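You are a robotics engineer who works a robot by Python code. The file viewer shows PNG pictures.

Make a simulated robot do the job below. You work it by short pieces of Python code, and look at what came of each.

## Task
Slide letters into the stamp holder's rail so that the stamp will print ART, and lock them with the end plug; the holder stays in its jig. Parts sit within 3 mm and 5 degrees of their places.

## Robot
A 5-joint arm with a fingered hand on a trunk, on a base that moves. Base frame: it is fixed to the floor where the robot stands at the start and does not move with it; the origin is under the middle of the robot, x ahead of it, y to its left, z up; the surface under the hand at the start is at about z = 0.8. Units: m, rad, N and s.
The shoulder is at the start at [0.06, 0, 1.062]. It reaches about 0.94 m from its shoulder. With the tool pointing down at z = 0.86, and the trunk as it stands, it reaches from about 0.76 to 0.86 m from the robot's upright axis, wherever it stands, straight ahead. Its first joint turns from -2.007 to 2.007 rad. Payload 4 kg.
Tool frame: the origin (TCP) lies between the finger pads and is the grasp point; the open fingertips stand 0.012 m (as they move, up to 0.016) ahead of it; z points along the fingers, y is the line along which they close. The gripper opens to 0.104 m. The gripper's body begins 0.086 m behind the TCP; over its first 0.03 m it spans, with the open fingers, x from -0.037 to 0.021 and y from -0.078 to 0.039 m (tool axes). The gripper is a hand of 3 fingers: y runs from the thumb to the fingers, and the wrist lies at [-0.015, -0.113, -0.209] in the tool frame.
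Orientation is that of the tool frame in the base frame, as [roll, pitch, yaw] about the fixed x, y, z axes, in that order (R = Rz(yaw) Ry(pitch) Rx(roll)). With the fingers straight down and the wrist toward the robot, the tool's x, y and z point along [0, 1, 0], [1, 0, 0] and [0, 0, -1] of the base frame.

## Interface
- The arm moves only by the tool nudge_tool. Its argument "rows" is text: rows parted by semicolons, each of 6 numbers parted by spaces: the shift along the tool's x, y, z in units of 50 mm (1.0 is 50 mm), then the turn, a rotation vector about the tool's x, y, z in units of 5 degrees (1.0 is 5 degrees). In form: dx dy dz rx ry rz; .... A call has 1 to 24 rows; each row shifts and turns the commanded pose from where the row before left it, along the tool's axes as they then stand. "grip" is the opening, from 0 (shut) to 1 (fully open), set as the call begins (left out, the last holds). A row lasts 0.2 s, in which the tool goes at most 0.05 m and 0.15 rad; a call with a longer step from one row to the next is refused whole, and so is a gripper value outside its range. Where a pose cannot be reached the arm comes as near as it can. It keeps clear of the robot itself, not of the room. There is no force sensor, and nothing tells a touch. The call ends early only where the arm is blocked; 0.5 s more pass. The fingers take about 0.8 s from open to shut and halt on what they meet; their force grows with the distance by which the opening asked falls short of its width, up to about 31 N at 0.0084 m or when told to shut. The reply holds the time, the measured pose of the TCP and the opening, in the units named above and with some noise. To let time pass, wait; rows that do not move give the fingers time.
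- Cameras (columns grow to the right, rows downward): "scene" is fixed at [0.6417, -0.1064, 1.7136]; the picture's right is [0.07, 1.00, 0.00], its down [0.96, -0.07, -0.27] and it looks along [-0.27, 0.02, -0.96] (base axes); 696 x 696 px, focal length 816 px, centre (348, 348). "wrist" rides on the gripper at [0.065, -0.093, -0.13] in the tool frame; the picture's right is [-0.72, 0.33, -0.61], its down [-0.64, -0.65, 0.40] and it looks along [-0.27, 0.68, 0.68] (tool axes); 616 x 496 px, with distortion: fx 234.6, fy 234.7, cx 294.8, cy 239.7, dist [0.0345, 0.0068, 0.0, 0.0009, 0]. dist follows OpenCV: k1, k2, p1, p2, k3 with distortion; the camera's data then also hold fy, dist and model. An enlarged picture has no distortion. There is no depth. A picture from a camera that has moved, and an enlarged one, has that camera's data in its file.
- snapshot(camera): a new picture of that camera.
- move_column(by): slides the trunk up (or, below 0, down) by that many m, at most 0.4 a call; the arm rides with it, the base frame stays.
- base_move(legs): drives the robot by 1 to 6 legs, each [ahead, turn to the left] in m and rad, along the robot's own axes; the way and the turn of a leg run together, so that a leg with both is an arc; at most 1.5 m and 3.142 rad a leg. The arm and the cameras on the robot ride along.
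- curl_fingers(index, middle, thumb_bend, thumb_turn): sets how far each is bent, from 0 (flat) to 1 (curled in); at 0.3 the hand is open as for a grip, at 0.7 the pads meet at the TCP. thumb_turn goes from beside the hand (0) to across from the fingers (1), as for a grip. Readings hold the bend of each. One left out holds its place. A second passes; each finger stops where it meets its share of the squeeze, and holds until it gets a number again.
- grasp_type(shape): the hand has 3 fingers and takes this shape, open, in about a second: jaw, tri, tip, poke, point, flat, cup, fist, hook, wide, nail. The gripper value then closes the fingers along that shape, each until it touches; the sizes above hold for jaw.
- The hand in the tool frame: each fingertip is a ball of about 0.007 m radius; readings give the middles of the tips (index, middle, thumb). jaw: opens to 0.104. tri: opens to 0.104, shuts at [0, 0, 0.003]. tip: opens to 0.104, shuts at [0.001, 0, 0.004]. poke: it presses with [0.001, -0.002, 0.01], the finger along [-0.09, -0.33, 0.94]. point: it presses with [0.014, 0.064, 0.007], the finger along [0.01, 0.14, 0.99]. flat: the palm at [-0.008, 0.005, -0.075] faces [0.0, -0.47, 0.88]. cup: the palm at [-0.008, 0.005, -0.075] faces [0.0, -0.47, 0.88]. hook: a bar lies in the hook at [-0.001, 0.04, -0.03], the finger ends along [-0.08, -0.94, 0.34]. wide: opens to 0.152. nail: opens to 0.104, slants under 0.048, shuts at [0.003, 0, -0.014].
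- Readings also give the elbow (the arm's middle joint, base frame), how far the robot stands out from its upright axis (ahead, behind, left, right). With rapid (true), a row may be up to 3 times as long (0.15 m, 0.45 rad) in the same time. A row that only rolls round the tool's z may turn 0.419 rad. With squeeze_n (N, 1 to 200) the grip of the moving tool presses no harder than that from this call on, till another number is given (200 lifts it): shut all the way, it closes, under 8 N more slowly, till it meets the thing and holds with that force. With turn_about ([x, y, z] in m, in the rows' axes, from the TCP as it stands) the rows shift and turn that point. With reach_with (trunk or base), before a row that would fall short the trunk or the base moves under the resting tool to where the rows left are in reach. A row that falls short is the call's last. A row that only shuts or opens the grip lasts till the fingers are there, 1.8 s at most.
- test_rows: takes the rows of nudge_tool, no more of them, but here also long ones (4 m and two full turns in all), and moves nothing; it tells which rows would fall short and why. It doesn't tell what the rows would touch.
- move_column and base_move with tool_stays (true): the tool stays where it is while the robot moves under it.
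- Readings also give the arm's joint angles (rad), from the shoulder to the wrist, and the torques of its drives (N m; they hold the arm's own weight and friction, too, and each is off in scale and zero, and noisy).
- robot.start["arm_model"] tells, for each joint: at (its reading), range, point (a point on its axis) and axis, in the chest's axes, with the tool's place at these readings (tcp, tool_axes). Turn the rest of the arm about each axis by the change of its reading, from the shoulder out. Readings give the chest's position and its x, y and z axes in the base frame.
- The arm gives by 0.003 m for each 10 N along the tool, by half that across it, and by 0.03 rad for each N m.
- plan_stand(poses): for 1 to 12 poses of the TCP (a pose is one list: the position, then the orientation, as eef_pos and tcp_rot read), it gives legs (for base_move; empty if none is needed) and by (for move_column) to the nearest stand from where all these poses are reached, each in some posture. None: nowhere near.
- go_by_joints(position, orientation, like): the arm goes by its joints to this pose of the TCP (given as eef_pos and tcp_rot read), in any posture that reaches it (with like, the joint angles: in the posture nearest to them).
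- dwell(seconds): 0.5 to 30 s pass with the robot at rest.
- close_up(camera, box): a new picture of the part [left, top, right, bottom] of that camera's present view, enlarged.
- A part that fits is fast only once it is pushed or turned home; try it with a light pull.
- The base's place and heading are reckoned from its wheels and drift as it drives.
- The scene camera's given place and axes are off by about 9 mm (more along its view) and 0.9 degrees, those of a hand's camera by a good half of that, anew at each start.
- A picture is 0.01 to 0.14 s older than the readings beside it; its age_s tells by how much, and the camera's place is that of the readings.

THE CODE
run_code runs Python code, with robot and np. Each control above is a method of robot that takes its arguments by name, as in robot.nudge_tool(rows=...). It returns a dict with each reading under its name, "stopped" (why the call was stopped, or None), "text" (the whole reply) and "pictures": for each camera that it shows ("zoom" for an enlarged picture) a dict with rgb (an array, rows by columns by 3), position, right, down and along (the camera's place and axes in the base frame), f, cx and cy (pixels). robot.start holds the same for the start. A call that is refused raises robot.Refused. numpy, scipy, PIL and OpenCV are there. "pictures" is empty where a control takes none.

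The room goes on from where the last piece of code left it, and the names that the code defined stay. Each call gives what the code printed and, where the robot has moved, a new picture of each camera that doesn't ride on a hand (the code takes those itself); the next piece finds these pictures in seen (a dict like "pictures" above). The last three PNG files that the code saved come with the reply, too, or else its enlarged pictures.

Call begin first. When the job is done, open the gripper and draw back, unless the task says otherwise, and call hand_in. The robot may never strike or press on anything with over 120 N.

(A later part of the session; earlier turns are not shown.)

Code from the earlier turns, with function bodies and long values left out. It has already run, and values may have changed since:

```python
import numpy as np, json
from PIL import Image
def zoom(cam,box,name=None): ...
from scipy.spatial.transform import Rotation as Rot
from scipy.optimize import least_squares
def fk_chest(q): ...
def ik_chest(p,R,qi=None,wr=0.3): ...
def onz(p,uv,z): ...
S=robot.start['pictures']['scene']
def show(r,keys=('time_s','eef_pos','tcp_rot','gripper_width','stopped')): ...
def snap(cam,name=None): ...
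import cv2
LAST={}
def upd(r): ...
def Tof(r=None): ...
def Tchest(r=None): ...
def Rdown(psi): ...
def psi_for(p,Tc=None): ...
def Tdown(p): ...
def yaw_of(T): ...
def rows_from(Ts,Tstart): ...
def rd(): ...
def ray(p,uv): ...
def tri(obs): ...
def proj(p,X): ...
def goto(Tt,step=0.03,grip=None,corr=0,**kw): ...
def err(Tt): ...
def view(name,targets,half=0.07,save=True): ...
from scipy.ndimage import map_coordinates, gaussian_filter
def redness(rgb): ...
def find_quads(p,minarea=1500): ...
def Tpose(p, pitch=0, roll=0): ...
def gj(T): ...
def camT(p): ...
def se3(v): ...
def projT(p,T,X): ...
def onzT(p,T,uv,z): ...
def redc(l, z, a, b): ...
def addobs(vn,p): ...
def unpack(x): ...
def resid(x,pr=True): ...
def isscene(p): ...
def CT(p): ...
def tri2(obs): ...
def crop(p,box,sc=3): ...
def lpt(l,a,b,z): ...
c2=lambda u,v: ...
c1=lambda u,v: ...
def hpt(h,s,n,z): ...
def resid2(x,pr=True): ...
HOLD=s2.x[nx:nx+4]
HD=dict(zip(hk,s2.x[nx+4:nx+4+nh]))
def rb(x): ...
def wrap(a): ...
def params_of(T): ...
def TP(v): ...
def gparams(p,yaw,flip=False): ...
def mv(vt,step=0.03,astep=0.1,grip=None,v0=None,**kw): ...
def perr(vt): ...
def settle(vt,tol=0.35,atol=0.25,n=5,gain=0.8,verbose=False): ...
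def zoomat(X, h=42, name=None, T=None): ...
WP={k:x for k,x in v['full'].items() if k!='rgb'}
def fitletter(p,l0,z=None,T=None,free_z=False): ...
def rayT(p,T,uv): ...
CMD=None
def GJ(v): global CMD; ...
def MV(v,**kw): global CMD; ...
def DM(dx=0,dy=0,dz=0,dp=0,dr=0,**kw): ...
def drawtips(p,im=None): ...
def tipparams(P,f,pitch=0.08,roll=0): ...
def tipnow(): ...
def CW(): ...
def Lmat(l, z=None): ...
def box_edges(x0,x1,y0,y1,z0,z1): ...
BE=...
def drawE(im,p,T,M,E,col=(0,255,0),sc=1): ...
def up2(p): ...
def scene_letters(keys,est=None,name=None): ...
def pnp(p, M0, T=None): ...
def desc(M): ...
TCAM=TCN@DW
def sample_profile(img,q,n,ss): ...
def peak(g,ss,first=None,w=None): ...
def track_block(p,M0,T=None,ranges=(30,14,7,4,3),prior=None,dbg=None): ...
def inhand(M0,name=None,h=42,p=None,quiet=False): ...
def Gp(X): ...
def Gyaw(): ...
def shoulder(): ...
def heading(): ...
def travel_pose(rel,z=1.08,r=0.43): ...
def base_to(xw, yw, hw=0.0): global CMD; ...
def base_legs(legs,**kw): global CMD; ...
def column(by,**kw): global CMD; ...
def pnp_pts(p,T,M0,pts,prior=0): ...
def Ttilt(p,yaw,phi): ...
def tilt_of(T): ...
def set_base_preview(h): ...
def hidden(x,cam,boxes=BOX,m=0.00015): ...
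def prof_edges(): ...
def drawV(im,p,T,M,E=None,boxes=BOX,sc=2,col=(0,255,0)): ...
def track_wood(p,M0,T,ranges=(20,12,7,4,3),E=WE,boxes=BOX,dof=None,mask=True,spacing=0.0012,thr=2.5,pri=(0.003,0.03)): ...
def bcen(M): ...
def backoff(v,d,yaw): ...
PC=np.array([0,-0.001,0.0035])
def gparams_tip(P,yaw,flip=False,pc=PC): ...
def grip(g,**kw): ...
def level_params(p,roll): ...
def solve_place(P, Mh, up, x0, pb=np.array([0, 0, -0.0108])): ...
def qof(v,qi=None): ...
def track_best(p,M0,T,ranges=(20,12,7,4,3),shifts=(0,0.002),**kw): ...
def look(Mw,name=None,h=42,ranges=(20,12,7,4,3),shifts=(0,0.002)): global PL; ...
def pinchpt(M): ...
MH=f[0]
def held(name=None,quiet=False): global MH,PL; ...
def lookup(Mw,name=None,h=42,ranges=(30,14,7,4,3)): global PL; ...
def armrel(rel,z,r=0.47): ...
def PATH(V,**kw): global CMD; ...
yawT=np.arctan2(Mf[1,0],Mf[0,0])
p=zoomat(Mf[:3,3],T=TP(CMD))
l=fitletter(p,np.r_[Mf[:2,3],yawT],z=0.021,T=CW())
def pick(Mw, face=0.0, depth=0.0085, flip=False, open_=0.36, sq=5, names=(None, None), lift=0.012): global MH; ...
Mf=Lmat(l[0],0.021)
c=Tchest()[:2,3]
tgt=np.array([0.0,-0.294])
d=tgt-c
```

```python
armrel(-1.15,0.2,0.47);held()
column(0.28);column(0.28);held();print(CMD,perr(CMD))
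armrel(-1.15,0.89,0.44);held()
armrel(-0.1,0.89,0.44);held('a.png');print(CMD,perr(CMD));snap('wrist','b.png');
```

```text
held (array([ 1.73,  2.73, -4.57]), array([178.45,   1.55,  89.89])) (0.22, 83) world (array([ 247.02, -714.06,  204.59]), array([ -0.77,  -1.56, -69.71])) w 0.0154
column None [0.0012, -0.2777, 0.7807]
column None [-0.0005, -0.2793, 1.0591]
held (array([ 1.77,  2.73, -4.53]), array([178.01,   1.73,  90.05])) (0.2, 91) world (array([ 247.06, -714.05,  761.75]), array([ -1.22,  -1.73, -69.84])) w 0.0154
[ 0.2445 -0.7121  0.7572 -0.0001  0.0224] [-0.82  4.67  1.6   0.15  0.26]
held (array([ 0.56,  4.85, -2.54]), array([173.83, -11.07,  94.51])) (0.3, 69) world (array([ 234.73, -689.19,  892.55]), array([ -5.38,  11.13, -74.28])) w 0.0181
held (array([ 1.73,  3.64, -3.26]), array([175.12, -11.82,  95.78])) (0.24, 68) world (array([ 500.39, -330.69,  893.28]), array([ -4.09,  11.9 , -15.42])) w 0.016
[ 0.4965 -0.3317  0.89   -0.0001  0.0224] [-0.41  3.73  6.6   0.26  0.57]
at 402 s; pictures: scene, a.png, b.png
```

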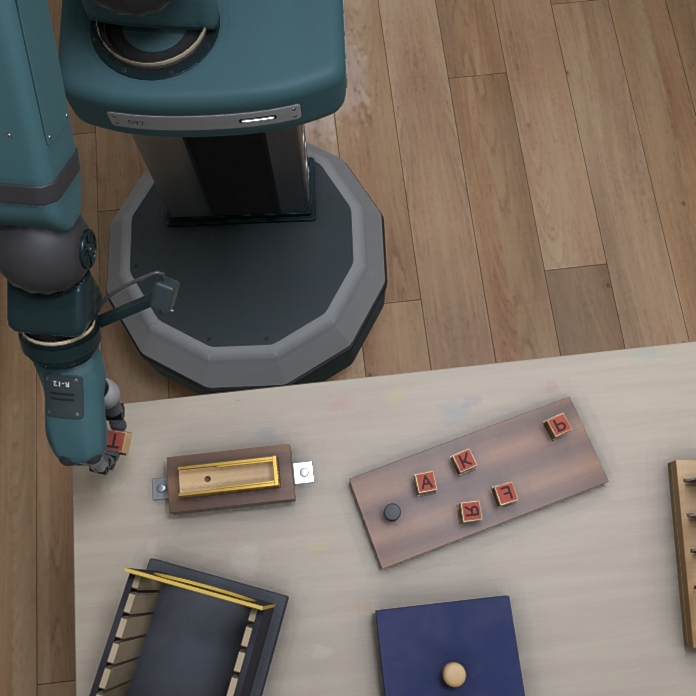

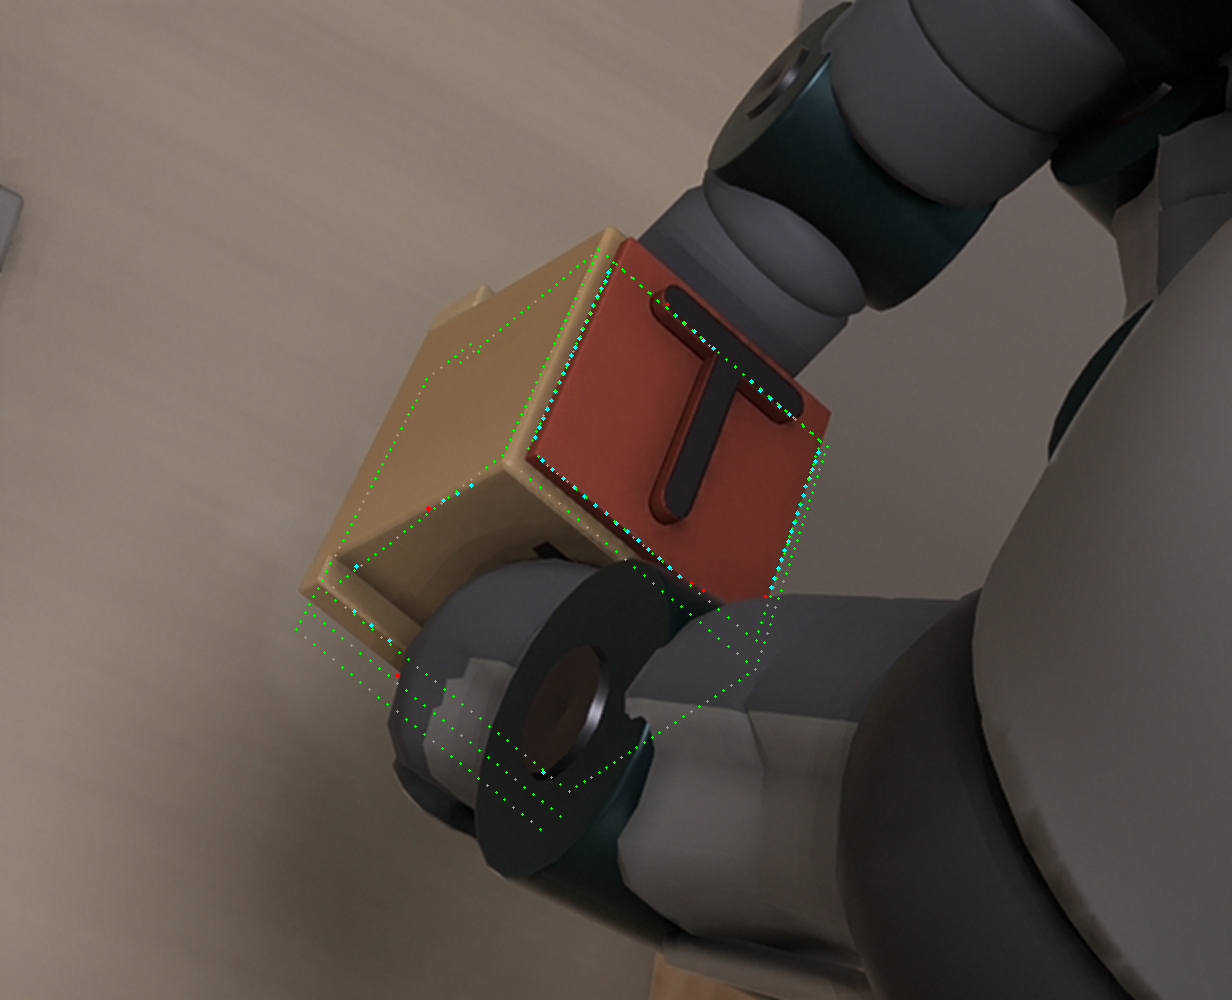

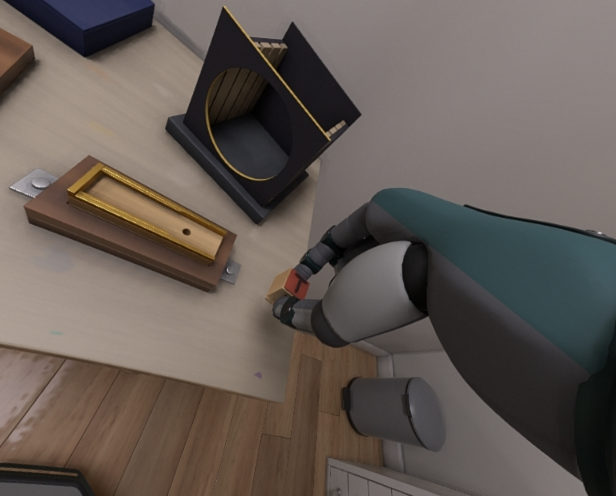

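```python
BH=0.021;RT=0.001
BOX=[((-.01,-.01,-BH),(.01,.01,-RT)),((.01,-.01,-BH),(.012,.01,-BH+.005)),((-.012,-.01,-BH),(-.01,.01,-BH+.002)),((-.009,-.009,-RT),(.009,.009,0))]
def prof_edges(b=0.0):
    pr=[(-.012+b,-BH+b),(.012-b,-BH+b),(.012-b,-BH+.005-b),(.01,-BH+.005),(.01-b,-RT-b),(-.01+b,-RT-b),(-.01,-BH+.002),(-.012+b,-BH+.002-b)];E=[]
    for i,a in enumerate(pr):
        c=pr[(i+1)%8]
        for y in (-.01+b,.01-b): E.append(((a[0],y,a[1]),(c[0],y,c[1])))
        E.append(((a[0],-.01,a[1]),(a[0],.01,a[1])))
    return np.array(E)
WE=prof_edges(0.00012);BASEPT=np.array([0,0,-BH])
WLOW=np.array([e for e in WE if min(e[0][2],e[1][2])<-0.003 and np.linalg.norm(e[0]-e[1])>0.004])
def hidden(x,cam,boxes=None,m=0.0003):
    d=cam-x;d=d/np.linalg.norm(d);d[np.abs(d)<1e-9]=1e-9
    for lo,hi in (BOX if boxes is None else boxes):
        t1=(np.array(lo)+m-x)/d;t2=(np.array(hi)-m-x)/d;a=np.minimum(t1,t2).max();b=np.maximum(t1,t2).min()
        if b>max(a,0): return True
    return False
def drawV(im,p,T,M,E=None,boxes=None,sc=2,col=(0,255,0)):
    cam=(np.linalg.inv(M)@T)[:3,3];E=np.r_[WE,BE[:12]] if E is None else E
    for a,b in E:
        n=max(2,int(np.linalg.norm(b-a)/0.0007))
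        for x in a+(b-a)*np.linspace(0,1,n)[:,None]:
            if not hidden(x,cam,boxes):
                q=projT(p,T,M[:3,:3]@x+M[:3,3])[0]*sc;cv2.circle(im,(int(q[0]),int(q[1])),1,col,-1)
def track_block(p,M0,T=None,ranges=(40,20,10,6,4,3),dbg=None,occ=None):
    T=TCAM if T is None else T;f=gaussian_filter(p['rgb'].astype(float),(0.7,0.7,0));sig=f[...,0]-f[...,1]
    rn=sig/(f[...,0]+f[...,1]+10);H,Wd=rn.shape;M=M0.copy();h=0.009
    m=((rn>0.27)&((f[...,1]-f[...,2])<0.16*f[...,0])).astype(np.uint8);m=cv2.morphologyEx(m,cv2.MORPH_OPEN,np.ones((5,5),np.uint8))
    cen=projT(p,T,M[:3,3])[0];cs=[c for c in cv2.findContours(m,cv2.RETR_EXTERNAL,cv2.CHAIN_APPROX_NONE)[0] if cv2.contourArea(c)>800]
    if not cs: return None
    c=max(cs,key=lambda c:cv2.pointPolygonTest(cv2.convexHull(c),(float(cen[0]),float(cen[1])),True))
    hull=np.zeros((H,Wd),np.uint8);cv2.fillConvexPoly(hull,cv2.convexHull(c),1);hs=gaussian_filter(hull.astype(float),1.5)
    warm=(f[...,0]-f[...,2])/(f[...,0]+f[...,2]+10)
    grey=cv2.dilate(cv2.morphologyEx((warm<0.10).astype(np.uint8),cv2.MORPH_OPEN,np.ones((15,15),np.uint8)),np.ones((3,3),np.uint8))
    C=np.array([[h,h,0],[-h,h,0],[-h,-h,0],[h,-h,0]])
    tt=np.array(LAST['fingertips'][2]);ta=projT(p,TCAM,[tt,tt+[0,-0.012,-0.02],tt+[0,-0.018,-0.05]]);tm=np.zeros((H,Wd),np.uint8)
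    if not isscene(p):
        for a,b in ((0,1),(1,2)): cv2.line(tm,tuple(map(int,ta[a])),tuple(map(int,ta[b])),1,int(2*p['f']*0.0105/0.15))
    if occ is not None: tm|=occ
    for R_ in ranges:
        cam=(np.linalg.inv(M)@T)[:3,3];E=[(C[i],C[(i+1)%4],'r') for i in range(4)]
        if R_<=6: E+=[(a,b,'w') for a,b in WLOW]
        X=[];Q=[];N=[];Wt=[];cen=projT(p,T,M[:3,3])[0];ss=np.arange(-R_,R_+.01,0.25)
        for a,b,kind in E:
            P=a+(b-a)*np.linspace(0.06,0.94,22 if kind=='r' else 14)[:,None];U=projT(p,T,P@M[:3,:3].T+M[:3,3])
            t=U[-1]-U[0];t/=np.linalg.norm(t);n=np.array([t[1],-t[0]]);n*=np.sign(n@(U.mean(0)-cen))
            for x,u in zip(P,U):
                if not(6<u[0]<Wd-6 and 6<u[1]<H-6): continue
                if kind=='r' and R_>6:
                    k=peak(-np.gradient(sample_profile(hs,u,n,ss))*4,ss)
                    if k is None or k[1]<0.05: continue
                elif kind=='r':
                    g=-np.gradient(sample_profile(sig,u,n,ss))*4*(sample_profile(rn,u,n,ss-2.5)>0.27);k=peak(g,ss,first=0.5)
                    if k is None or k[1]<3: continue
                else:
                    if hidden(x,cam): continue
                    v=sum(sample_profile(f,u+t*j,n,ss) for j in (-2,0,2))/3;k=peak(np.linalg.norm(np.gradient(v,axis=0),axis=1)*4,ss)
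                    if k is None or k[1]<2.5: continue
                q=u+n*k[0];qi=np.clip(q.astype(int),0,[Wd-1,H-1])
                if tm[qi[1],qi[0]]: continue
                X.append(x);Q.append(q);N.append(n);Wt.append(1 if kind=='r' else 0.6)
        X,Q,N,Wt=map(np.array,(X,Q,N,Wt))
        if len(X)<20: return None
        def res(x):
            Mx=M@se3(x);r=((projT(p,T,X@Mx[:3,:3].T+Mx[:3,3])-Q)*N).sum(1)*Wt
            D=np.linalg.inv(M0)@Mx;pw=(1 if R_>6 else 0.1)
            return np.r_[r,pw*D[:3,3]/0.003,pw*Rot.from_matrix(D[:3,:3]).as_rotvec()/0.05]
        s=least_squares(res,np.zeros(6),x_scale=1e-3,loss='cauchy' if R_<=10 else 'soft_l1',f_scale=max(0.5,R_/8));M=M@se3(s.x)
    if dbg is not None:
        for q,r_ in zip(Q,s.fun): cv2.circle(dbg,(int(q[0]*2),int(q[1]*2)),2,(0,255,255) if abs(r_)<1 else (255,0,0),-1)
    r=s.fun[:-6];return M,float(np.median(np.abs(r))),int((np.abs(r)<1).sum())
def held(name=None,quiet=False,p=None):
    global MH,PL
    PL=zoomat((MH@[0,0,-0.008,1])[:3],T=np.eye(4)) if p is None else p;im=up2(PL);f=track_block(PL,MH)
    if f: f=track_block(PL,f[0],ranges=(6,4,3),dbg=im)
    if f: MH=f[0]
    if name: drawV(im,PL,TCAM,MH);Image.fromarray(im).save(name)
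    Mw=TP(CMD)@MH
    if not quiet: print('held',desc(MH),f and (round(f[1],2),f[2]),'world',desc(Mw),'w',LAST['gripper_width'])
    return Mw
MH[:3,:3]=Rot.from_euler('xyz',[180,0,90],degrees=True).as_matrix()
held('a.png',p=PL);print(LAST['fingertips'])
print(scene_letters('T',{'T':np.array([0.5,-0.33,0,0.90])}))
```

```text
held (array([ 3.28,  2.68, -6.14]), array([178.88,  -4.47,  91.84])) (0.17, 114) world (array([ 499.7 , -329.04,  896.19]), array([ -0.35,   4.5 , -11.57])) w 0.016
[[0.0008, 0.017, 0.0033], [-0.0084, -0.0018, -0.0574], [0.0019, -0.0139, 0.0033]]
T None
{'T': None}
at 402 s; pictures: a.png
```

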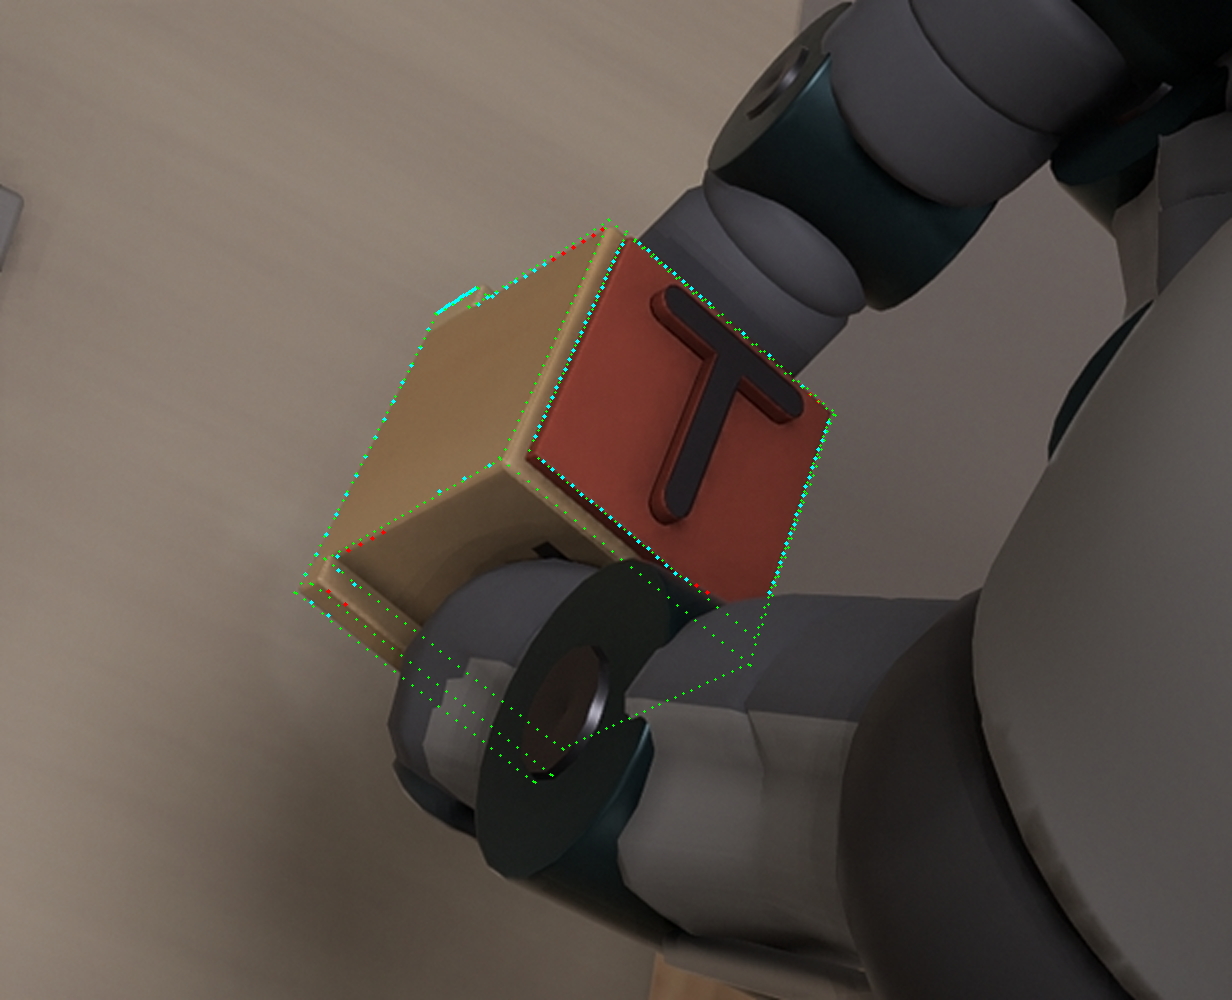

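```python
D=HD;wo,wi,wl,op,lr,lt,ei,eo=[float(D[k]) for k in ('wo','wi','wl','op','lr','lt','ei','eo')];Hp,Hm,He=0.0075,0.0045,0.0075
HBOX=[((wi,op,0),(wo,ei,Hp)),((-wo,op,0),(-wi,ei,Hm)),((wl,lt,Hp-.002),(wi,ei,Hp)),((-wi,lt,Hm-.002),(-wl,ei,Hm)),((-wo,ei,0),(wo,eo,He)),((-wo,op,-.012),(wo,eo,0))]
HE=[((wo,op,Hp),(wo,ei,Hp)),((-wo,op,Hm),(-wo,ei,Hm)),((wi,op,Hp),(wi,lr,Hp)),((-wi,op,Hm),(-wi,lr,Hm)),((wl,lt,Hp),(wl,ei,Hp)),((-wl,lt,Hm),(-wl,ei,Hm)),
    ((-wo,eo,He),(wo,eo,He)),((-wl,ei,He),(wl,ei,He)),((-wi,op,0),(wi,op,0)),((wi,op,0),(wi,lr,0)),((-wo,op,0),(-wo,eo,0)),((-wo,eo,0),(wo,eo,0))]
HE=np.array(HE,float);RH=0.0035
HCIRC=np.array([((RH*np.cos(a),RH*np.sin(a),0),(RH*np.cos(a+np.pi/8),RH*np.sin(a+np.pi/8),0)) for a in np.arange(16)*np.pi/8])
HEX=np.array([((wl,lt,Hp),(wi,lr,Hp)),((-wl,lt,Hm),(-wi,lr,Hm)),((wi,op,Hp),(wo,op,Hp)),((-wi,op,Hm),(-wo,op,Hm))])
MHW=np.eye(4);MHW[:3,:3]=Rot.from_euler('z',HOLD[3]).as_matrix();MHW[:3,3]=HOLD[:3]
def track_holder(p,M0,T,ranges=(20,12,7,4,3),occ=None,dbg=None,pri=(0.004,0.004)):
    f=gaussian_filter(p['rgb'].astype(float),(0.9,0.9,0));H,Wd=f.shape[:2];M=M0.copy()
    warm=(f[...,0]-f[...,2])/(f[...,0]+f[...,2]+10)
    bad=cv2.dilate(cv2.morphologyEx((warm<0.06).astype(np.uint8),cv2.MORPH_OPEN,np.ones((13,13),np.uint8)),np.ones((9,9),np.uint8))
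    if occ is not None: bad|=occ
    for R_ in ranges:
        cam=(np.linalg.inv(M)@T)[:3,3];X=[];Q=[];N=[];ss=np.arange(-R_,R_+.01,0.25)
        for a,b in np.r_[HE,HCIRC,HEX]:
            L=np.linalg.norm(b-a);n_=max(2,int(L/0.002))
            P=a+(b-a)*np.linspace(0.08 if L>0.005 else 0.3,0.92 if L>0.005 else 0.7,n_)[:,None];U=projT(p,T,P@M[:3,:3].T+M[:3,3])
            t=U[-1]-U[0];t/=np.linalg.norm(t);n=np.array([t[1],-t[0]])
            for x,u in zip(P,U):
                if not(4<u[0]<Wd-4 and 4<u[1]<H-4) or hidden(x,cam,HBOX) or bad[int(u[1]),int(u[0])]: continue
                v=sum(sample_profile(f,u+t*j,n,ss) for j in (-2,0,2))/3;g=np.linalg.norm(np.gradient(v,axis=0),axis=1)*4
                k=peak(g,ss,w=np.exp(-0.5*(ss/(0.6*R_))**2))
                if k is None or k[1]<2.5: continue
                X.append(x);Q.append(u+n*k[0]);N.append(n)
        X,Q,N=map(np.array,(X,Q,N))
        def res(x):
            Mx=M@se3(x);r=((projT(p,T,X@Mx[:3,:3].T+Mx[:3,3])-Q)*N).sum(1);D=np.linalg.inv(M0)@Mx;w=Rot.from_matrix(D[:3,:3]).as_rotvec()
            return np.r_[r,D[:3,3]/pri[0],3*w[:2]/pri[1],w[2]/0.03]
        s=least_squares(res,np.zeros(6),x_scale=1e-3,loss='cauchy',f_scale=max(0.8,R_/4));M=M@se3(s.x)
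    r=s.fun[:-6]
    if dbg is not None:
        for q,r_ in zip(Q,r): cv2.circle(dbg,(int(q[0]*2),int(q[1]*2)),2,(0,255,255) if abs(r_)<1.2 else (255,0,0),-1)
    return M,round(float(np.median(np.abs(r))),2),int((np.abs(r)<1.2).sum()),len(r)
def holder_best(p,M0,T,shifts=(0.002,),**kw):
    best=None
    for d in [np.zeros(3)]+[s*np.array(e) for s in shifts for e in ((1,0,0),(-1,0,0),(0,1,0),(0,-1,0))]:
        M=M0.copy();M[:3,3]+=d;f=track_holder(p,M,T,**kw)
        if best is None or f[2]-30*f[1]>best[2]-30*best[1]: best=f
    return best
def see_holder(M0,name=None,h=62,at=(0,0.02,0),shifts=(0.002,),occ=None):
    p=zoomat((M0@np.r_[at,1])[:3],T=TP(CMD),h=h);T=CW();f=holder_best(p,M0,T,shifts,occ=occ);im=up2(p);f=track_holder(p,f[0],T,ranges=(4,3),dbg=im,occ=occ)
    if name: drawV(im,p,T,f[0],np.r_[HE,HCIRC,HEX],HBOX);Image.fromarray(im).save(name)
    print('holder',desc(f[0]),f[1:]);return f[0]
K_=np.array([[WP['f'],0,WP['cx']],[0,WP['fy'],WP['cy']],[0,0,1]])
def wray(uv):
    xy=cv2.undistortPoints(np.array([[uv]],float),K_,np.array(WP['dist']))[0,0];T=CW();return T[:3,3],T[:3,:3]@np.r_[xy,1]
def wonz(uv,z): o,d=wray(uv);return o+d*(z-o[2])/d[2]
GJ(CMD);print(perr(CMD));w=snap('wrist','b.png');print(wonz((186.5,231.5),0.8342),HOLD)
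```

```text
[0.39 0.93 0.2  0.32 0.44]
[ 0.5304 -0.2499  0.8342] [ 0.5285 -0.2483  0.8342  0.0479]
at 402 s; pictures: scene, b.png
```

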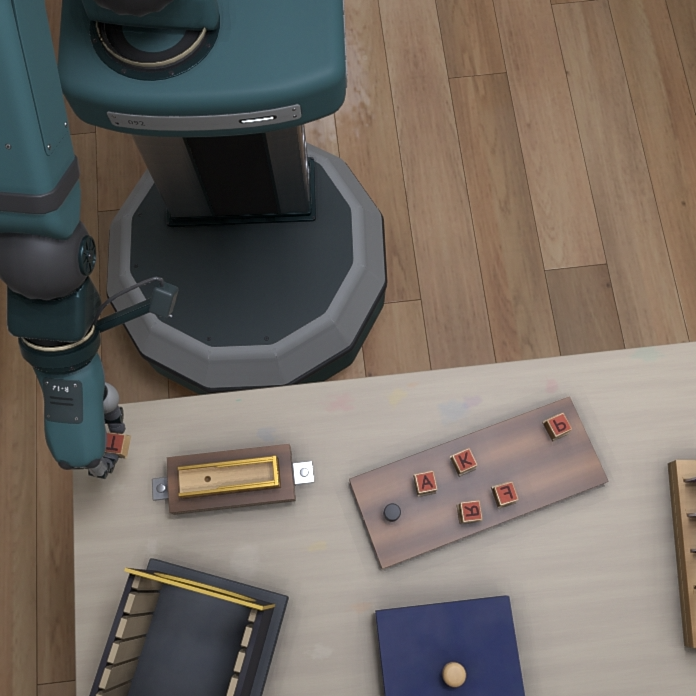

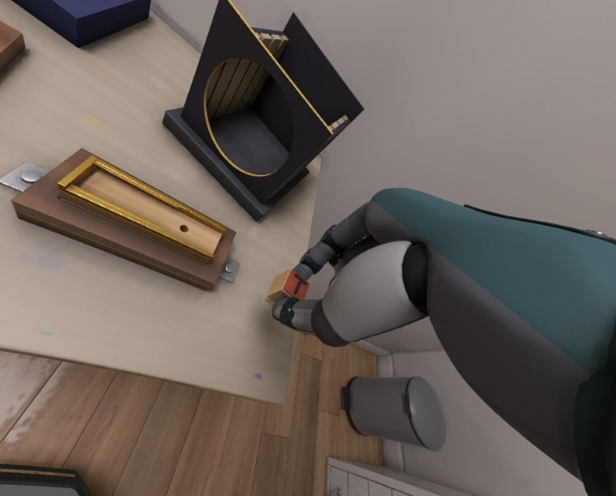

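```python
M0=MHW.copy();M0[:3,3]=wonz((184,228.5),0.8342);print(M0[:3,3])
MO=see_holder(M0,'a.png',h=70)
def flat(M,z=None):
    T=np.eye(4);T[:3,:3]=Rot.from_euler('z',np.arctan2(M[1,0],M[0,0])).as_matrix();T[:3,3]=M[:3,3]
    if z is not None: T[2,3]=z
    return T
G=flat(MO,MHW[2,3])@np.linalg.inv(MHW);print(desc(G))
held();ZT=0.800
P=Gp([0.48,-0.33,ZT+0.02]);v=solve_place(P,MH,np.array([0,0,1.]),CMD[3:],pb=BASEPT);print(v);MV(v,step=0.015);Mw=held('b.png');print(perr(CMD))
# table height from its corner and the jig
print(onzT(S,CT(S),(72.5,409),0.8),wonz((283,403),0.8))
```

```text
[ 0.5318 -0.2471  0.8342]
holder (array([ 531.64, -247.12,  834.67]), array([-0.02, -0.07,  3.47])) (0.42, 326, 333)
(array([ 0.1 , -5.47,  0.  ]), array([0.  , 0.  , 0.72]))
held (array([ 2.86,  2.6 , -5.36]), array([177.87,  -4.31,  92.07])) (0.19, 90) world (array([ 499.55, -329.43,  895.4 ]), array([ -1.35,   4.34, -11.8 ])) w 0.0167
[ 0.4815 -0.3316  0.8354 -0.0772  0.052 ]
held (array([ 3.31,  1.56, -6.2 ]), array([178.9 ,  -1.71,  90.62])) (0.24, 118) world (array([ 483.22, -328.78,  841.77]), array([  0.91,  -2.65, -12.15])) w 0.0167
[1.16 0.29 0.84 0.05 0.01]
[ 0.436  -0.4048  0.8   ] [ 0.423 -0.359  0.8  ]
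at 404 s; pictures: scene, a.png, b.png
```

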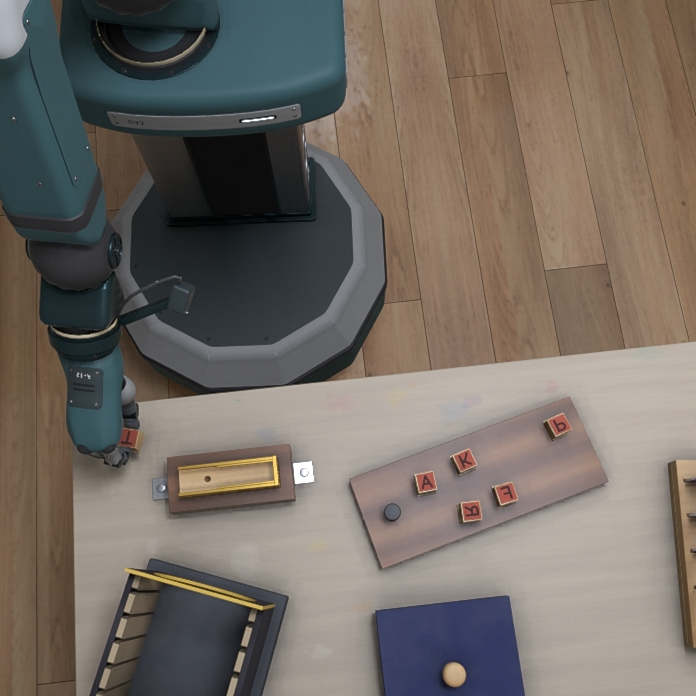

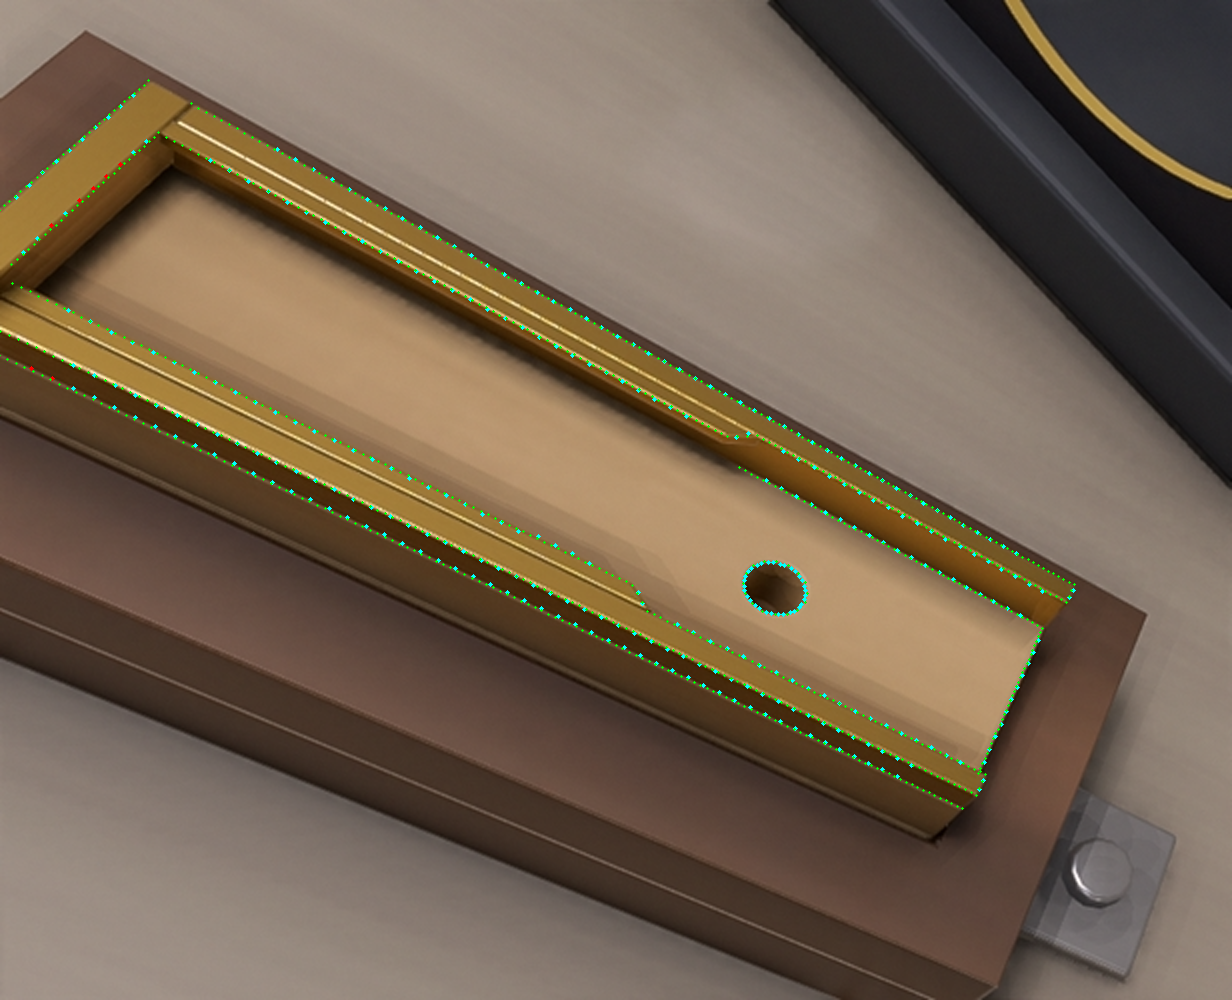

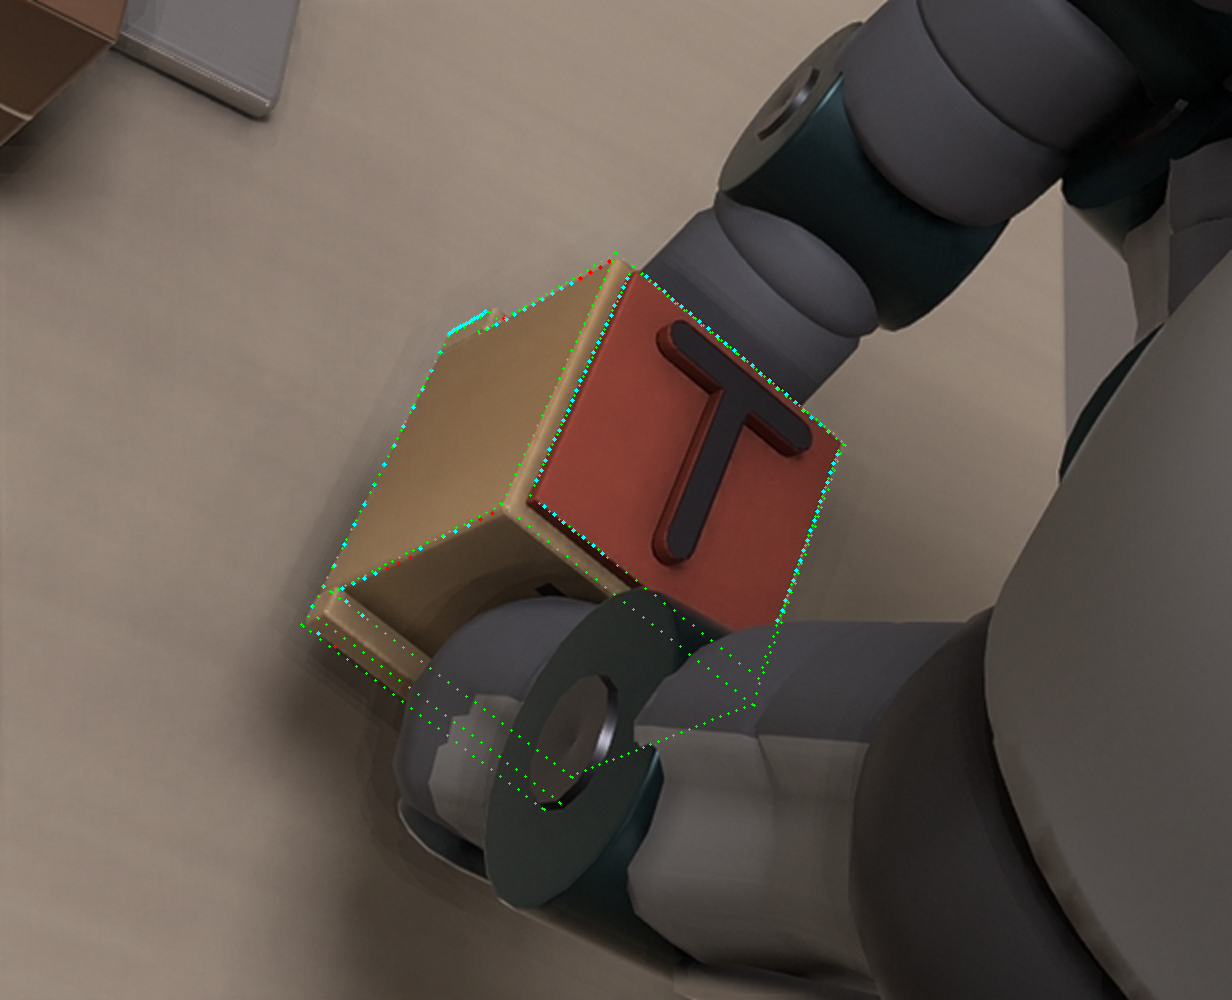

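```python
def lower_to(P,zs):
    for z in zs:
        P=np.r_[P[:2],z];v=solve_place(P,MH,np.array([0,0,1.]),CMD[3:],pb=BASEPT);MV(v,step=0.004);Mw=held();print('   base z',round((Mw@np.r_[BASEPT,1])[2],4),perr(CMD),LAST['joint torques'])
    return Mw
Mw=lower_to(P,[0.807,0.803,0.8015])
grip(0.24);grip(0.36)
def lookup(Mw,name=None,h=42):
    global PL
    Tc=TP(CMD);PL=zoomat((Mw@[0,0,-0.008,1])[:3],T=Tc,h=h);T=Tc@TCAM
    f0=pnp(PL,Mw,T);M=f0[0] if f0 and f0[1]<0.5 else Mw
    im=up2(PL);f=track_block(PL,M,T);f=f and track_block(PL,f[0],T,ranges=(6,4,3),dbg=im)
    if name:
        if f: drawV(im,PL,T,f[0])
        Image.fromarray(im).save(name)
    print('block',f and (desc(f[0]),round(f[1],2),f[2],'in tool',desc(np.linalg.inv(Tc)@f[0])),'pnp' if M is not Mw else '')
    return f and f[0]
Mf=lookup(Mw,'a.png');DM(dz=0.03,step=0.008);Mf=lookup(Mf,'b.png')
```

```text
held (array([ 2.97,  1.89, -5.77]), array([179.31,  -1.51,  90.21])) (0.3, 116) world (array([ 484.49, -329.8 ,  827.58]), array([  0.41,  -0.21, -10.74])) w 0.0167
   base z 0.8066 [-0.48  0.89  1.3  -0.03  0.31] [-0.35, -11.13, 0.6, -4.3, 0.21, -1.23, 0.21]
held (array([ 2.27,  2.29, -5.63]), array([179.15,  -2.09,  87.35])) (0.19, 107) world (array([ 484.49, -330.17,  823.86]), array([-0.24,  0.55, -7.29])) w 0.0177
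   base z 0.8029 [-0.21 -0.13  0.35  0.16  0.1 ] [-0.49, -11.8, 1.23, -4.82, 0.15, -1.12, 0.09]
held (array([ 2.26,  2.29, -5.64]), array([179.24,  -2.1 ,  87.33])) (0.21, 95) world (array([ 484.22, -329.42,  822.51]), array([ 0.09,  0.01, -7.51])) w 0.0177
   base z 0.8015 [-0.38 -0.72  2.04  0.13 -0.2 ] [-0.73, -11.71, 0.91, -3.62, 0.14, -1.2, 0.19]
grip 0.0253 [[0.0, 0.0206, 0.004], [-0.0088, -0.0036, -0.0484], [0.0003, -0.0199, 0.0032]] [0.6, 0.93, 0.6, 1.0]
grip 0.0372 [[0.0, 0.0256, 0.004], [-0.0088, -0.0036, -0.0484], [-0.0003, -0.0267, 0.0031]] [0.55, 0.93, 0.56, 1.0]
block ((array([ 484.16, -330.53,  820.34]), array([ 0.15, -0.26, -8.5 ])), 0.34, 175, 'in tool', (array([ 1.12,  2.36, -3.48]), array([179.27,  -1.82,  88.31]))) 
block ((array([ 483.04, -330.31,  821.21]), array([ 0.07, -0.06, -8.62])), 0.28, 159, 'in tool', (array([ 0.66,  0.18, 25.59]), array([179.18,  -2.01,  88.43]))) pnp
at 410 s; pictures: scene, a.png, b.png
```

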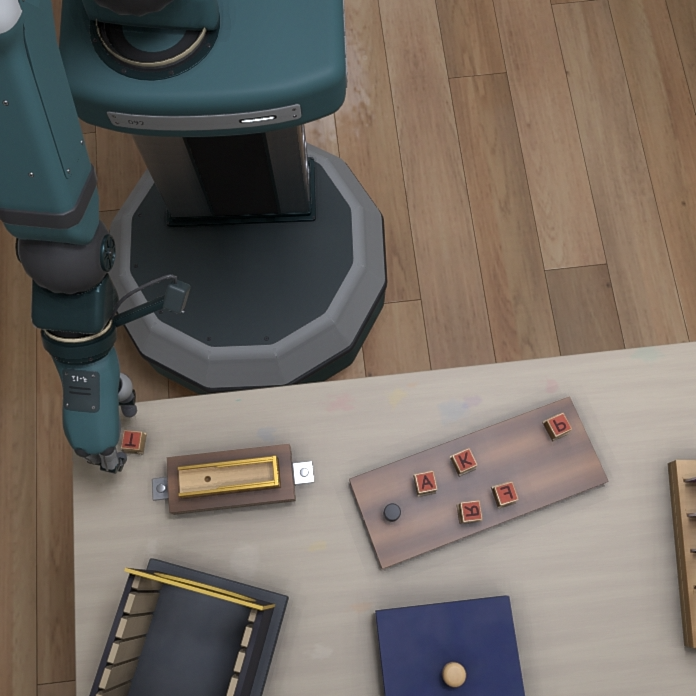

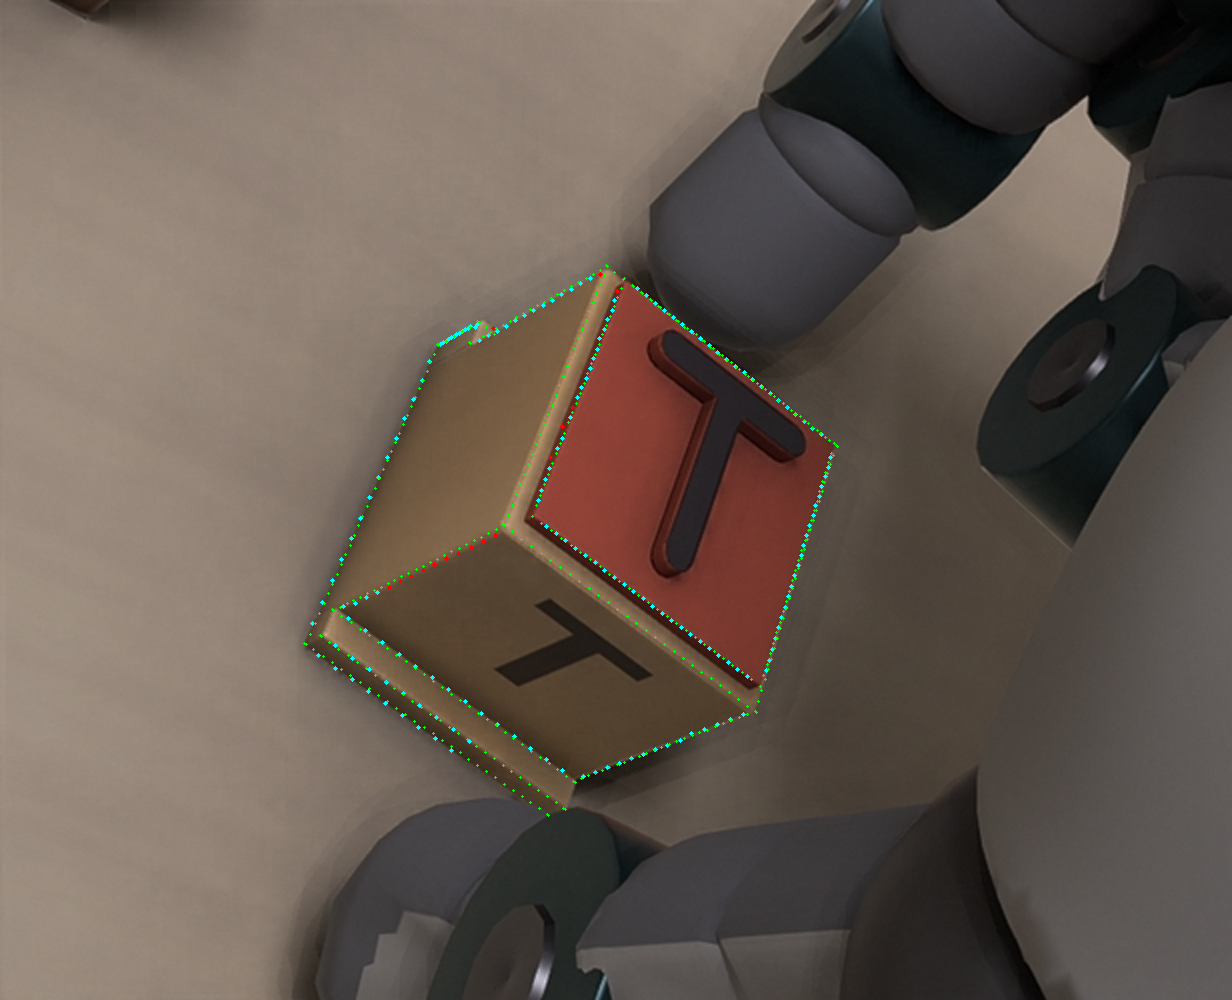

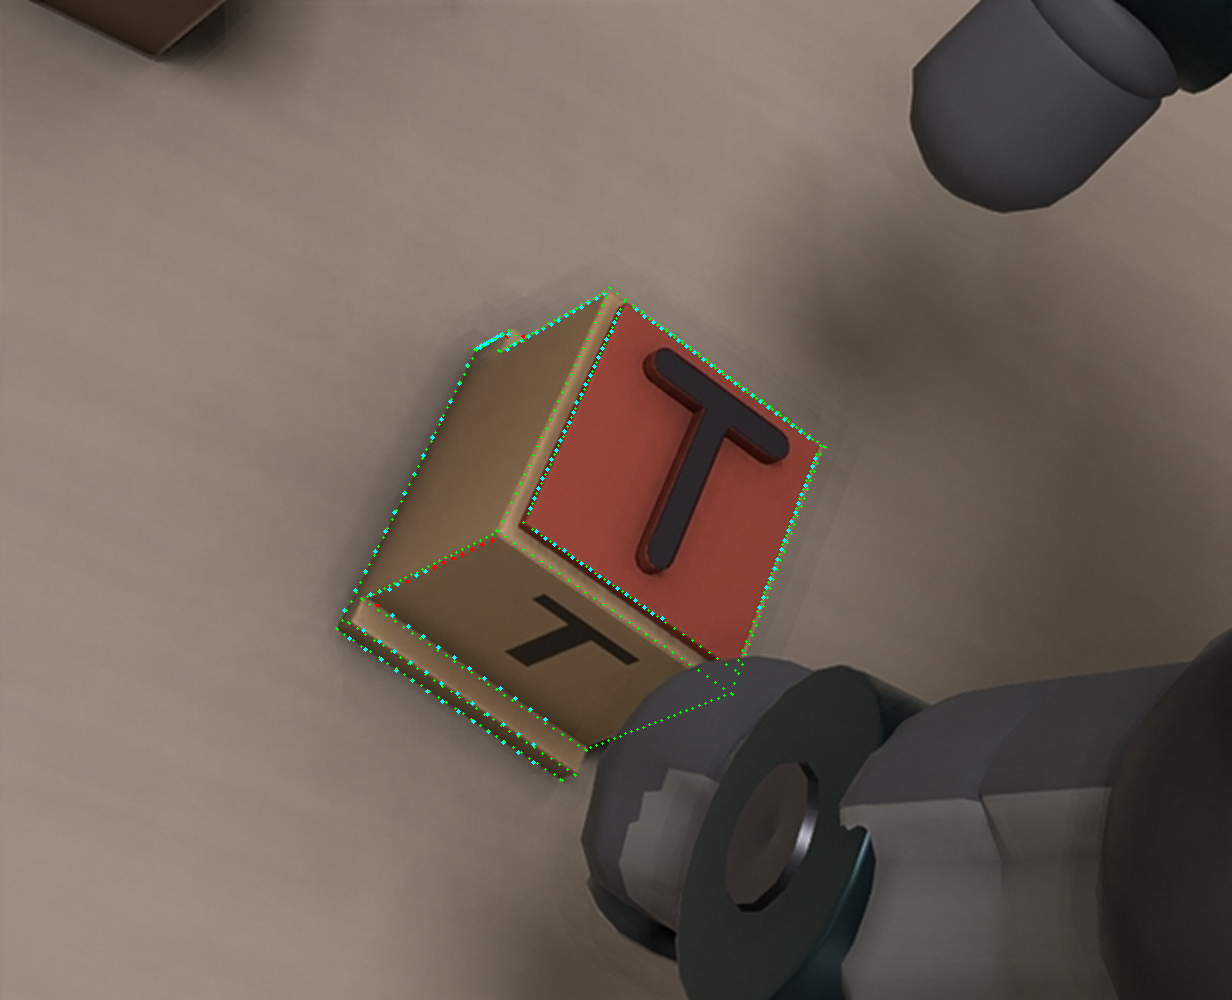

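```python
def pick(Mw,face=0.0,depth=0.0075,flip=False,open_=0.36,sq=5,g=0.0,names=(None,None),lift=0.012,pre=True):
    global MH
    def goal(M,dz): return gparams_tip(np.r_[M[:2,3],M[2,3]-depth+dz],np.arctan2(M[1,0],M[0,0])+face,flip)
    if pre: MV(goal(Mw,0.035),grip=open_,step=0.015)
    MV(goal(Mw,0.02),step=0.008)
    M=lookup(Mw);assert M is not None and np.linalg.norm(M[:3,3]-Mw[:3,3])<0.007 and M[2,2]>0.999,'bad fit'
    M=flat(M);MV(goal(M,0.02));MV(goal(M,0.0),step=0.005);print('tilt',round(tilt_of(TP(CMD)),1),perr(CMD))
    for i in range(3):
        M2=lookup(M,names[0]);MH=np.linalg.inv(TP(CMD))@M2;pb=(np.linalg.inv(MH)@np.r_[PC,1])[:3];print('pinch in block',np.round(pb*1000,1))
        e=pb-[0,0,-depth];assert np.abs(e).max()<0.004,'off centre'
        if np.abs(e).max()<0.0011 or i==2: break
        DM(*(-M2[:3,:3]@e))
    grip(g,squeeze_n=sq);held();DM(dz=lift,step=0.003);return held(names[1])
Mw=pick(flat(Mf),g=0.16,sq=12,lift=0.006)
for i in range(6): DM(dy=0.006*(-1)**i,step=0.003);held();print('     ',LAST['fingertips'][0],LAST['fingertips'][2])
```

```text
block ((array([ 483.64, -329.94,  820.96]), array([-0.08,  0.01, -8.35])), 0.3, 149, 'in tool', (array([ 0.47, -0.46, 16.25]), array([-179.99,   -0.01,   89.74]))) pnp
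tilt 0.2 [0.77 0.28 1.04 0.21 0.32]
block ((array([ 483.26, -331.02,  820.93]), array([-0.1 ,  0.03, -8.15])), 0.26, 151, 'in tool', (array([-1.15, -1.22, -3.96]), array([-179.86,   -0.03,   89.8 ]))) 
pinch in block [ 0.2  1.1 -7.5]
block ((array([ 483.83, -331.25,  820.92]), array([-0.11, -0.01, -8.24])), 0.33, 161, 'in tool', (array([-0.16, -0.4 , -3.99]), array([-179.88,    0.01,   89.74]))) 
pinch in block [-0.6  0.1 -7.5]
grip 0.0179 [[0.0003, 0.0131, 0.0041], [-0.0076, -0.0032, -0.0569], [-0.0001, -0.0167, 0.0021]] [0.65, 1.0, 0.62, 1.0]
held (array([ 0.77, -2.19, -5.62]), array([-179.57,   -1.56,   88.48])) (0.25, 106) world (array([ 482.19, -330.06,  822.54]), array([ 0.2 ,  1.56, -6.99])) w 0.0179
held (array([ 0.09, -0.19, -3.57]), array([177.92,  -4.3 ,  91.04])) (0.19, 77) world (array([ 484.07, -331.03,  826.49]), array([-2.31,  4.3 , -9.57])) w 0.0169
held (array([ 0.17, -0.58, -4.08]), array([178.38,  -3.85,  91.34])) (0.26, 78) world (array([ 483.69, -324.9 ,  827.  ]), array([-1.85,  3.84, -9.06])) w 0.0175
      [-0.0001, 0.0141, 0.0043] [0.0004, -0.0168, 0.0028]
held (array([ 0.16, -0.61, -4.  ]), array([178.13,  -4.05,  91.19])) (0.21, 82) world (array([ 483.66, -330.91,  826.92]), array([-2.1 ,  4.04, -9.71])) w 0.0173
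      [-0.0001, 0.0141, 0.0043] [0.0004, -0.0168, 0.0028]
held (array([ 0.31, -1.26, -3.95]), array([-179.87,   -3.26,   88.86])) (0.22, 116) world (array([ 483.04, -324.67,  826.87]), array([-0.1 ,  3.27, -6.58])) w 0.0158
      [0.0005, 0.0154, 0.0049] [-0.0001, -0.0182, 0.0034]
held (array([ 0.26, -1.92, -4.34]), array([179.96,  -1.87,  89.46])) (0.22, 108) world (array([ 482.38, -330.61,  827.27]), array([-0.27,  1.87, -7.97])) w 0.0175
      [-0.0002, 0.0138, 0.0037] [-0.0001, -0.0182, 0.0034]
held (array([ 0.15, -1.93, -3.83]), array([179.84,  -1.52,  89.44])) (0.22, 111) world (array([ 482.35, -324.75,  826.75]), array([-0.39,  1.52, -7.15])) w 0.0161
      [-0.0008, 0.0146, 0.0042] [-0.0001, -0.0182, 0.0034]
held (array([-0.47, -0.49, -2.45]), array([177.42,  -4.51,  91.55])) (0.27, 80) world (array([ 483.69, -331.55,  825.38]), array([ -2.81,   4.51, -10.07])) w 0.0161
      [-0.0008, 0.0146, 0.0042] [-0.0001, -0.0182, 0.0034]
at 423 s; pictures: scene, 580_zoom.png, 582_zoom.png, 584_zoom.png
```

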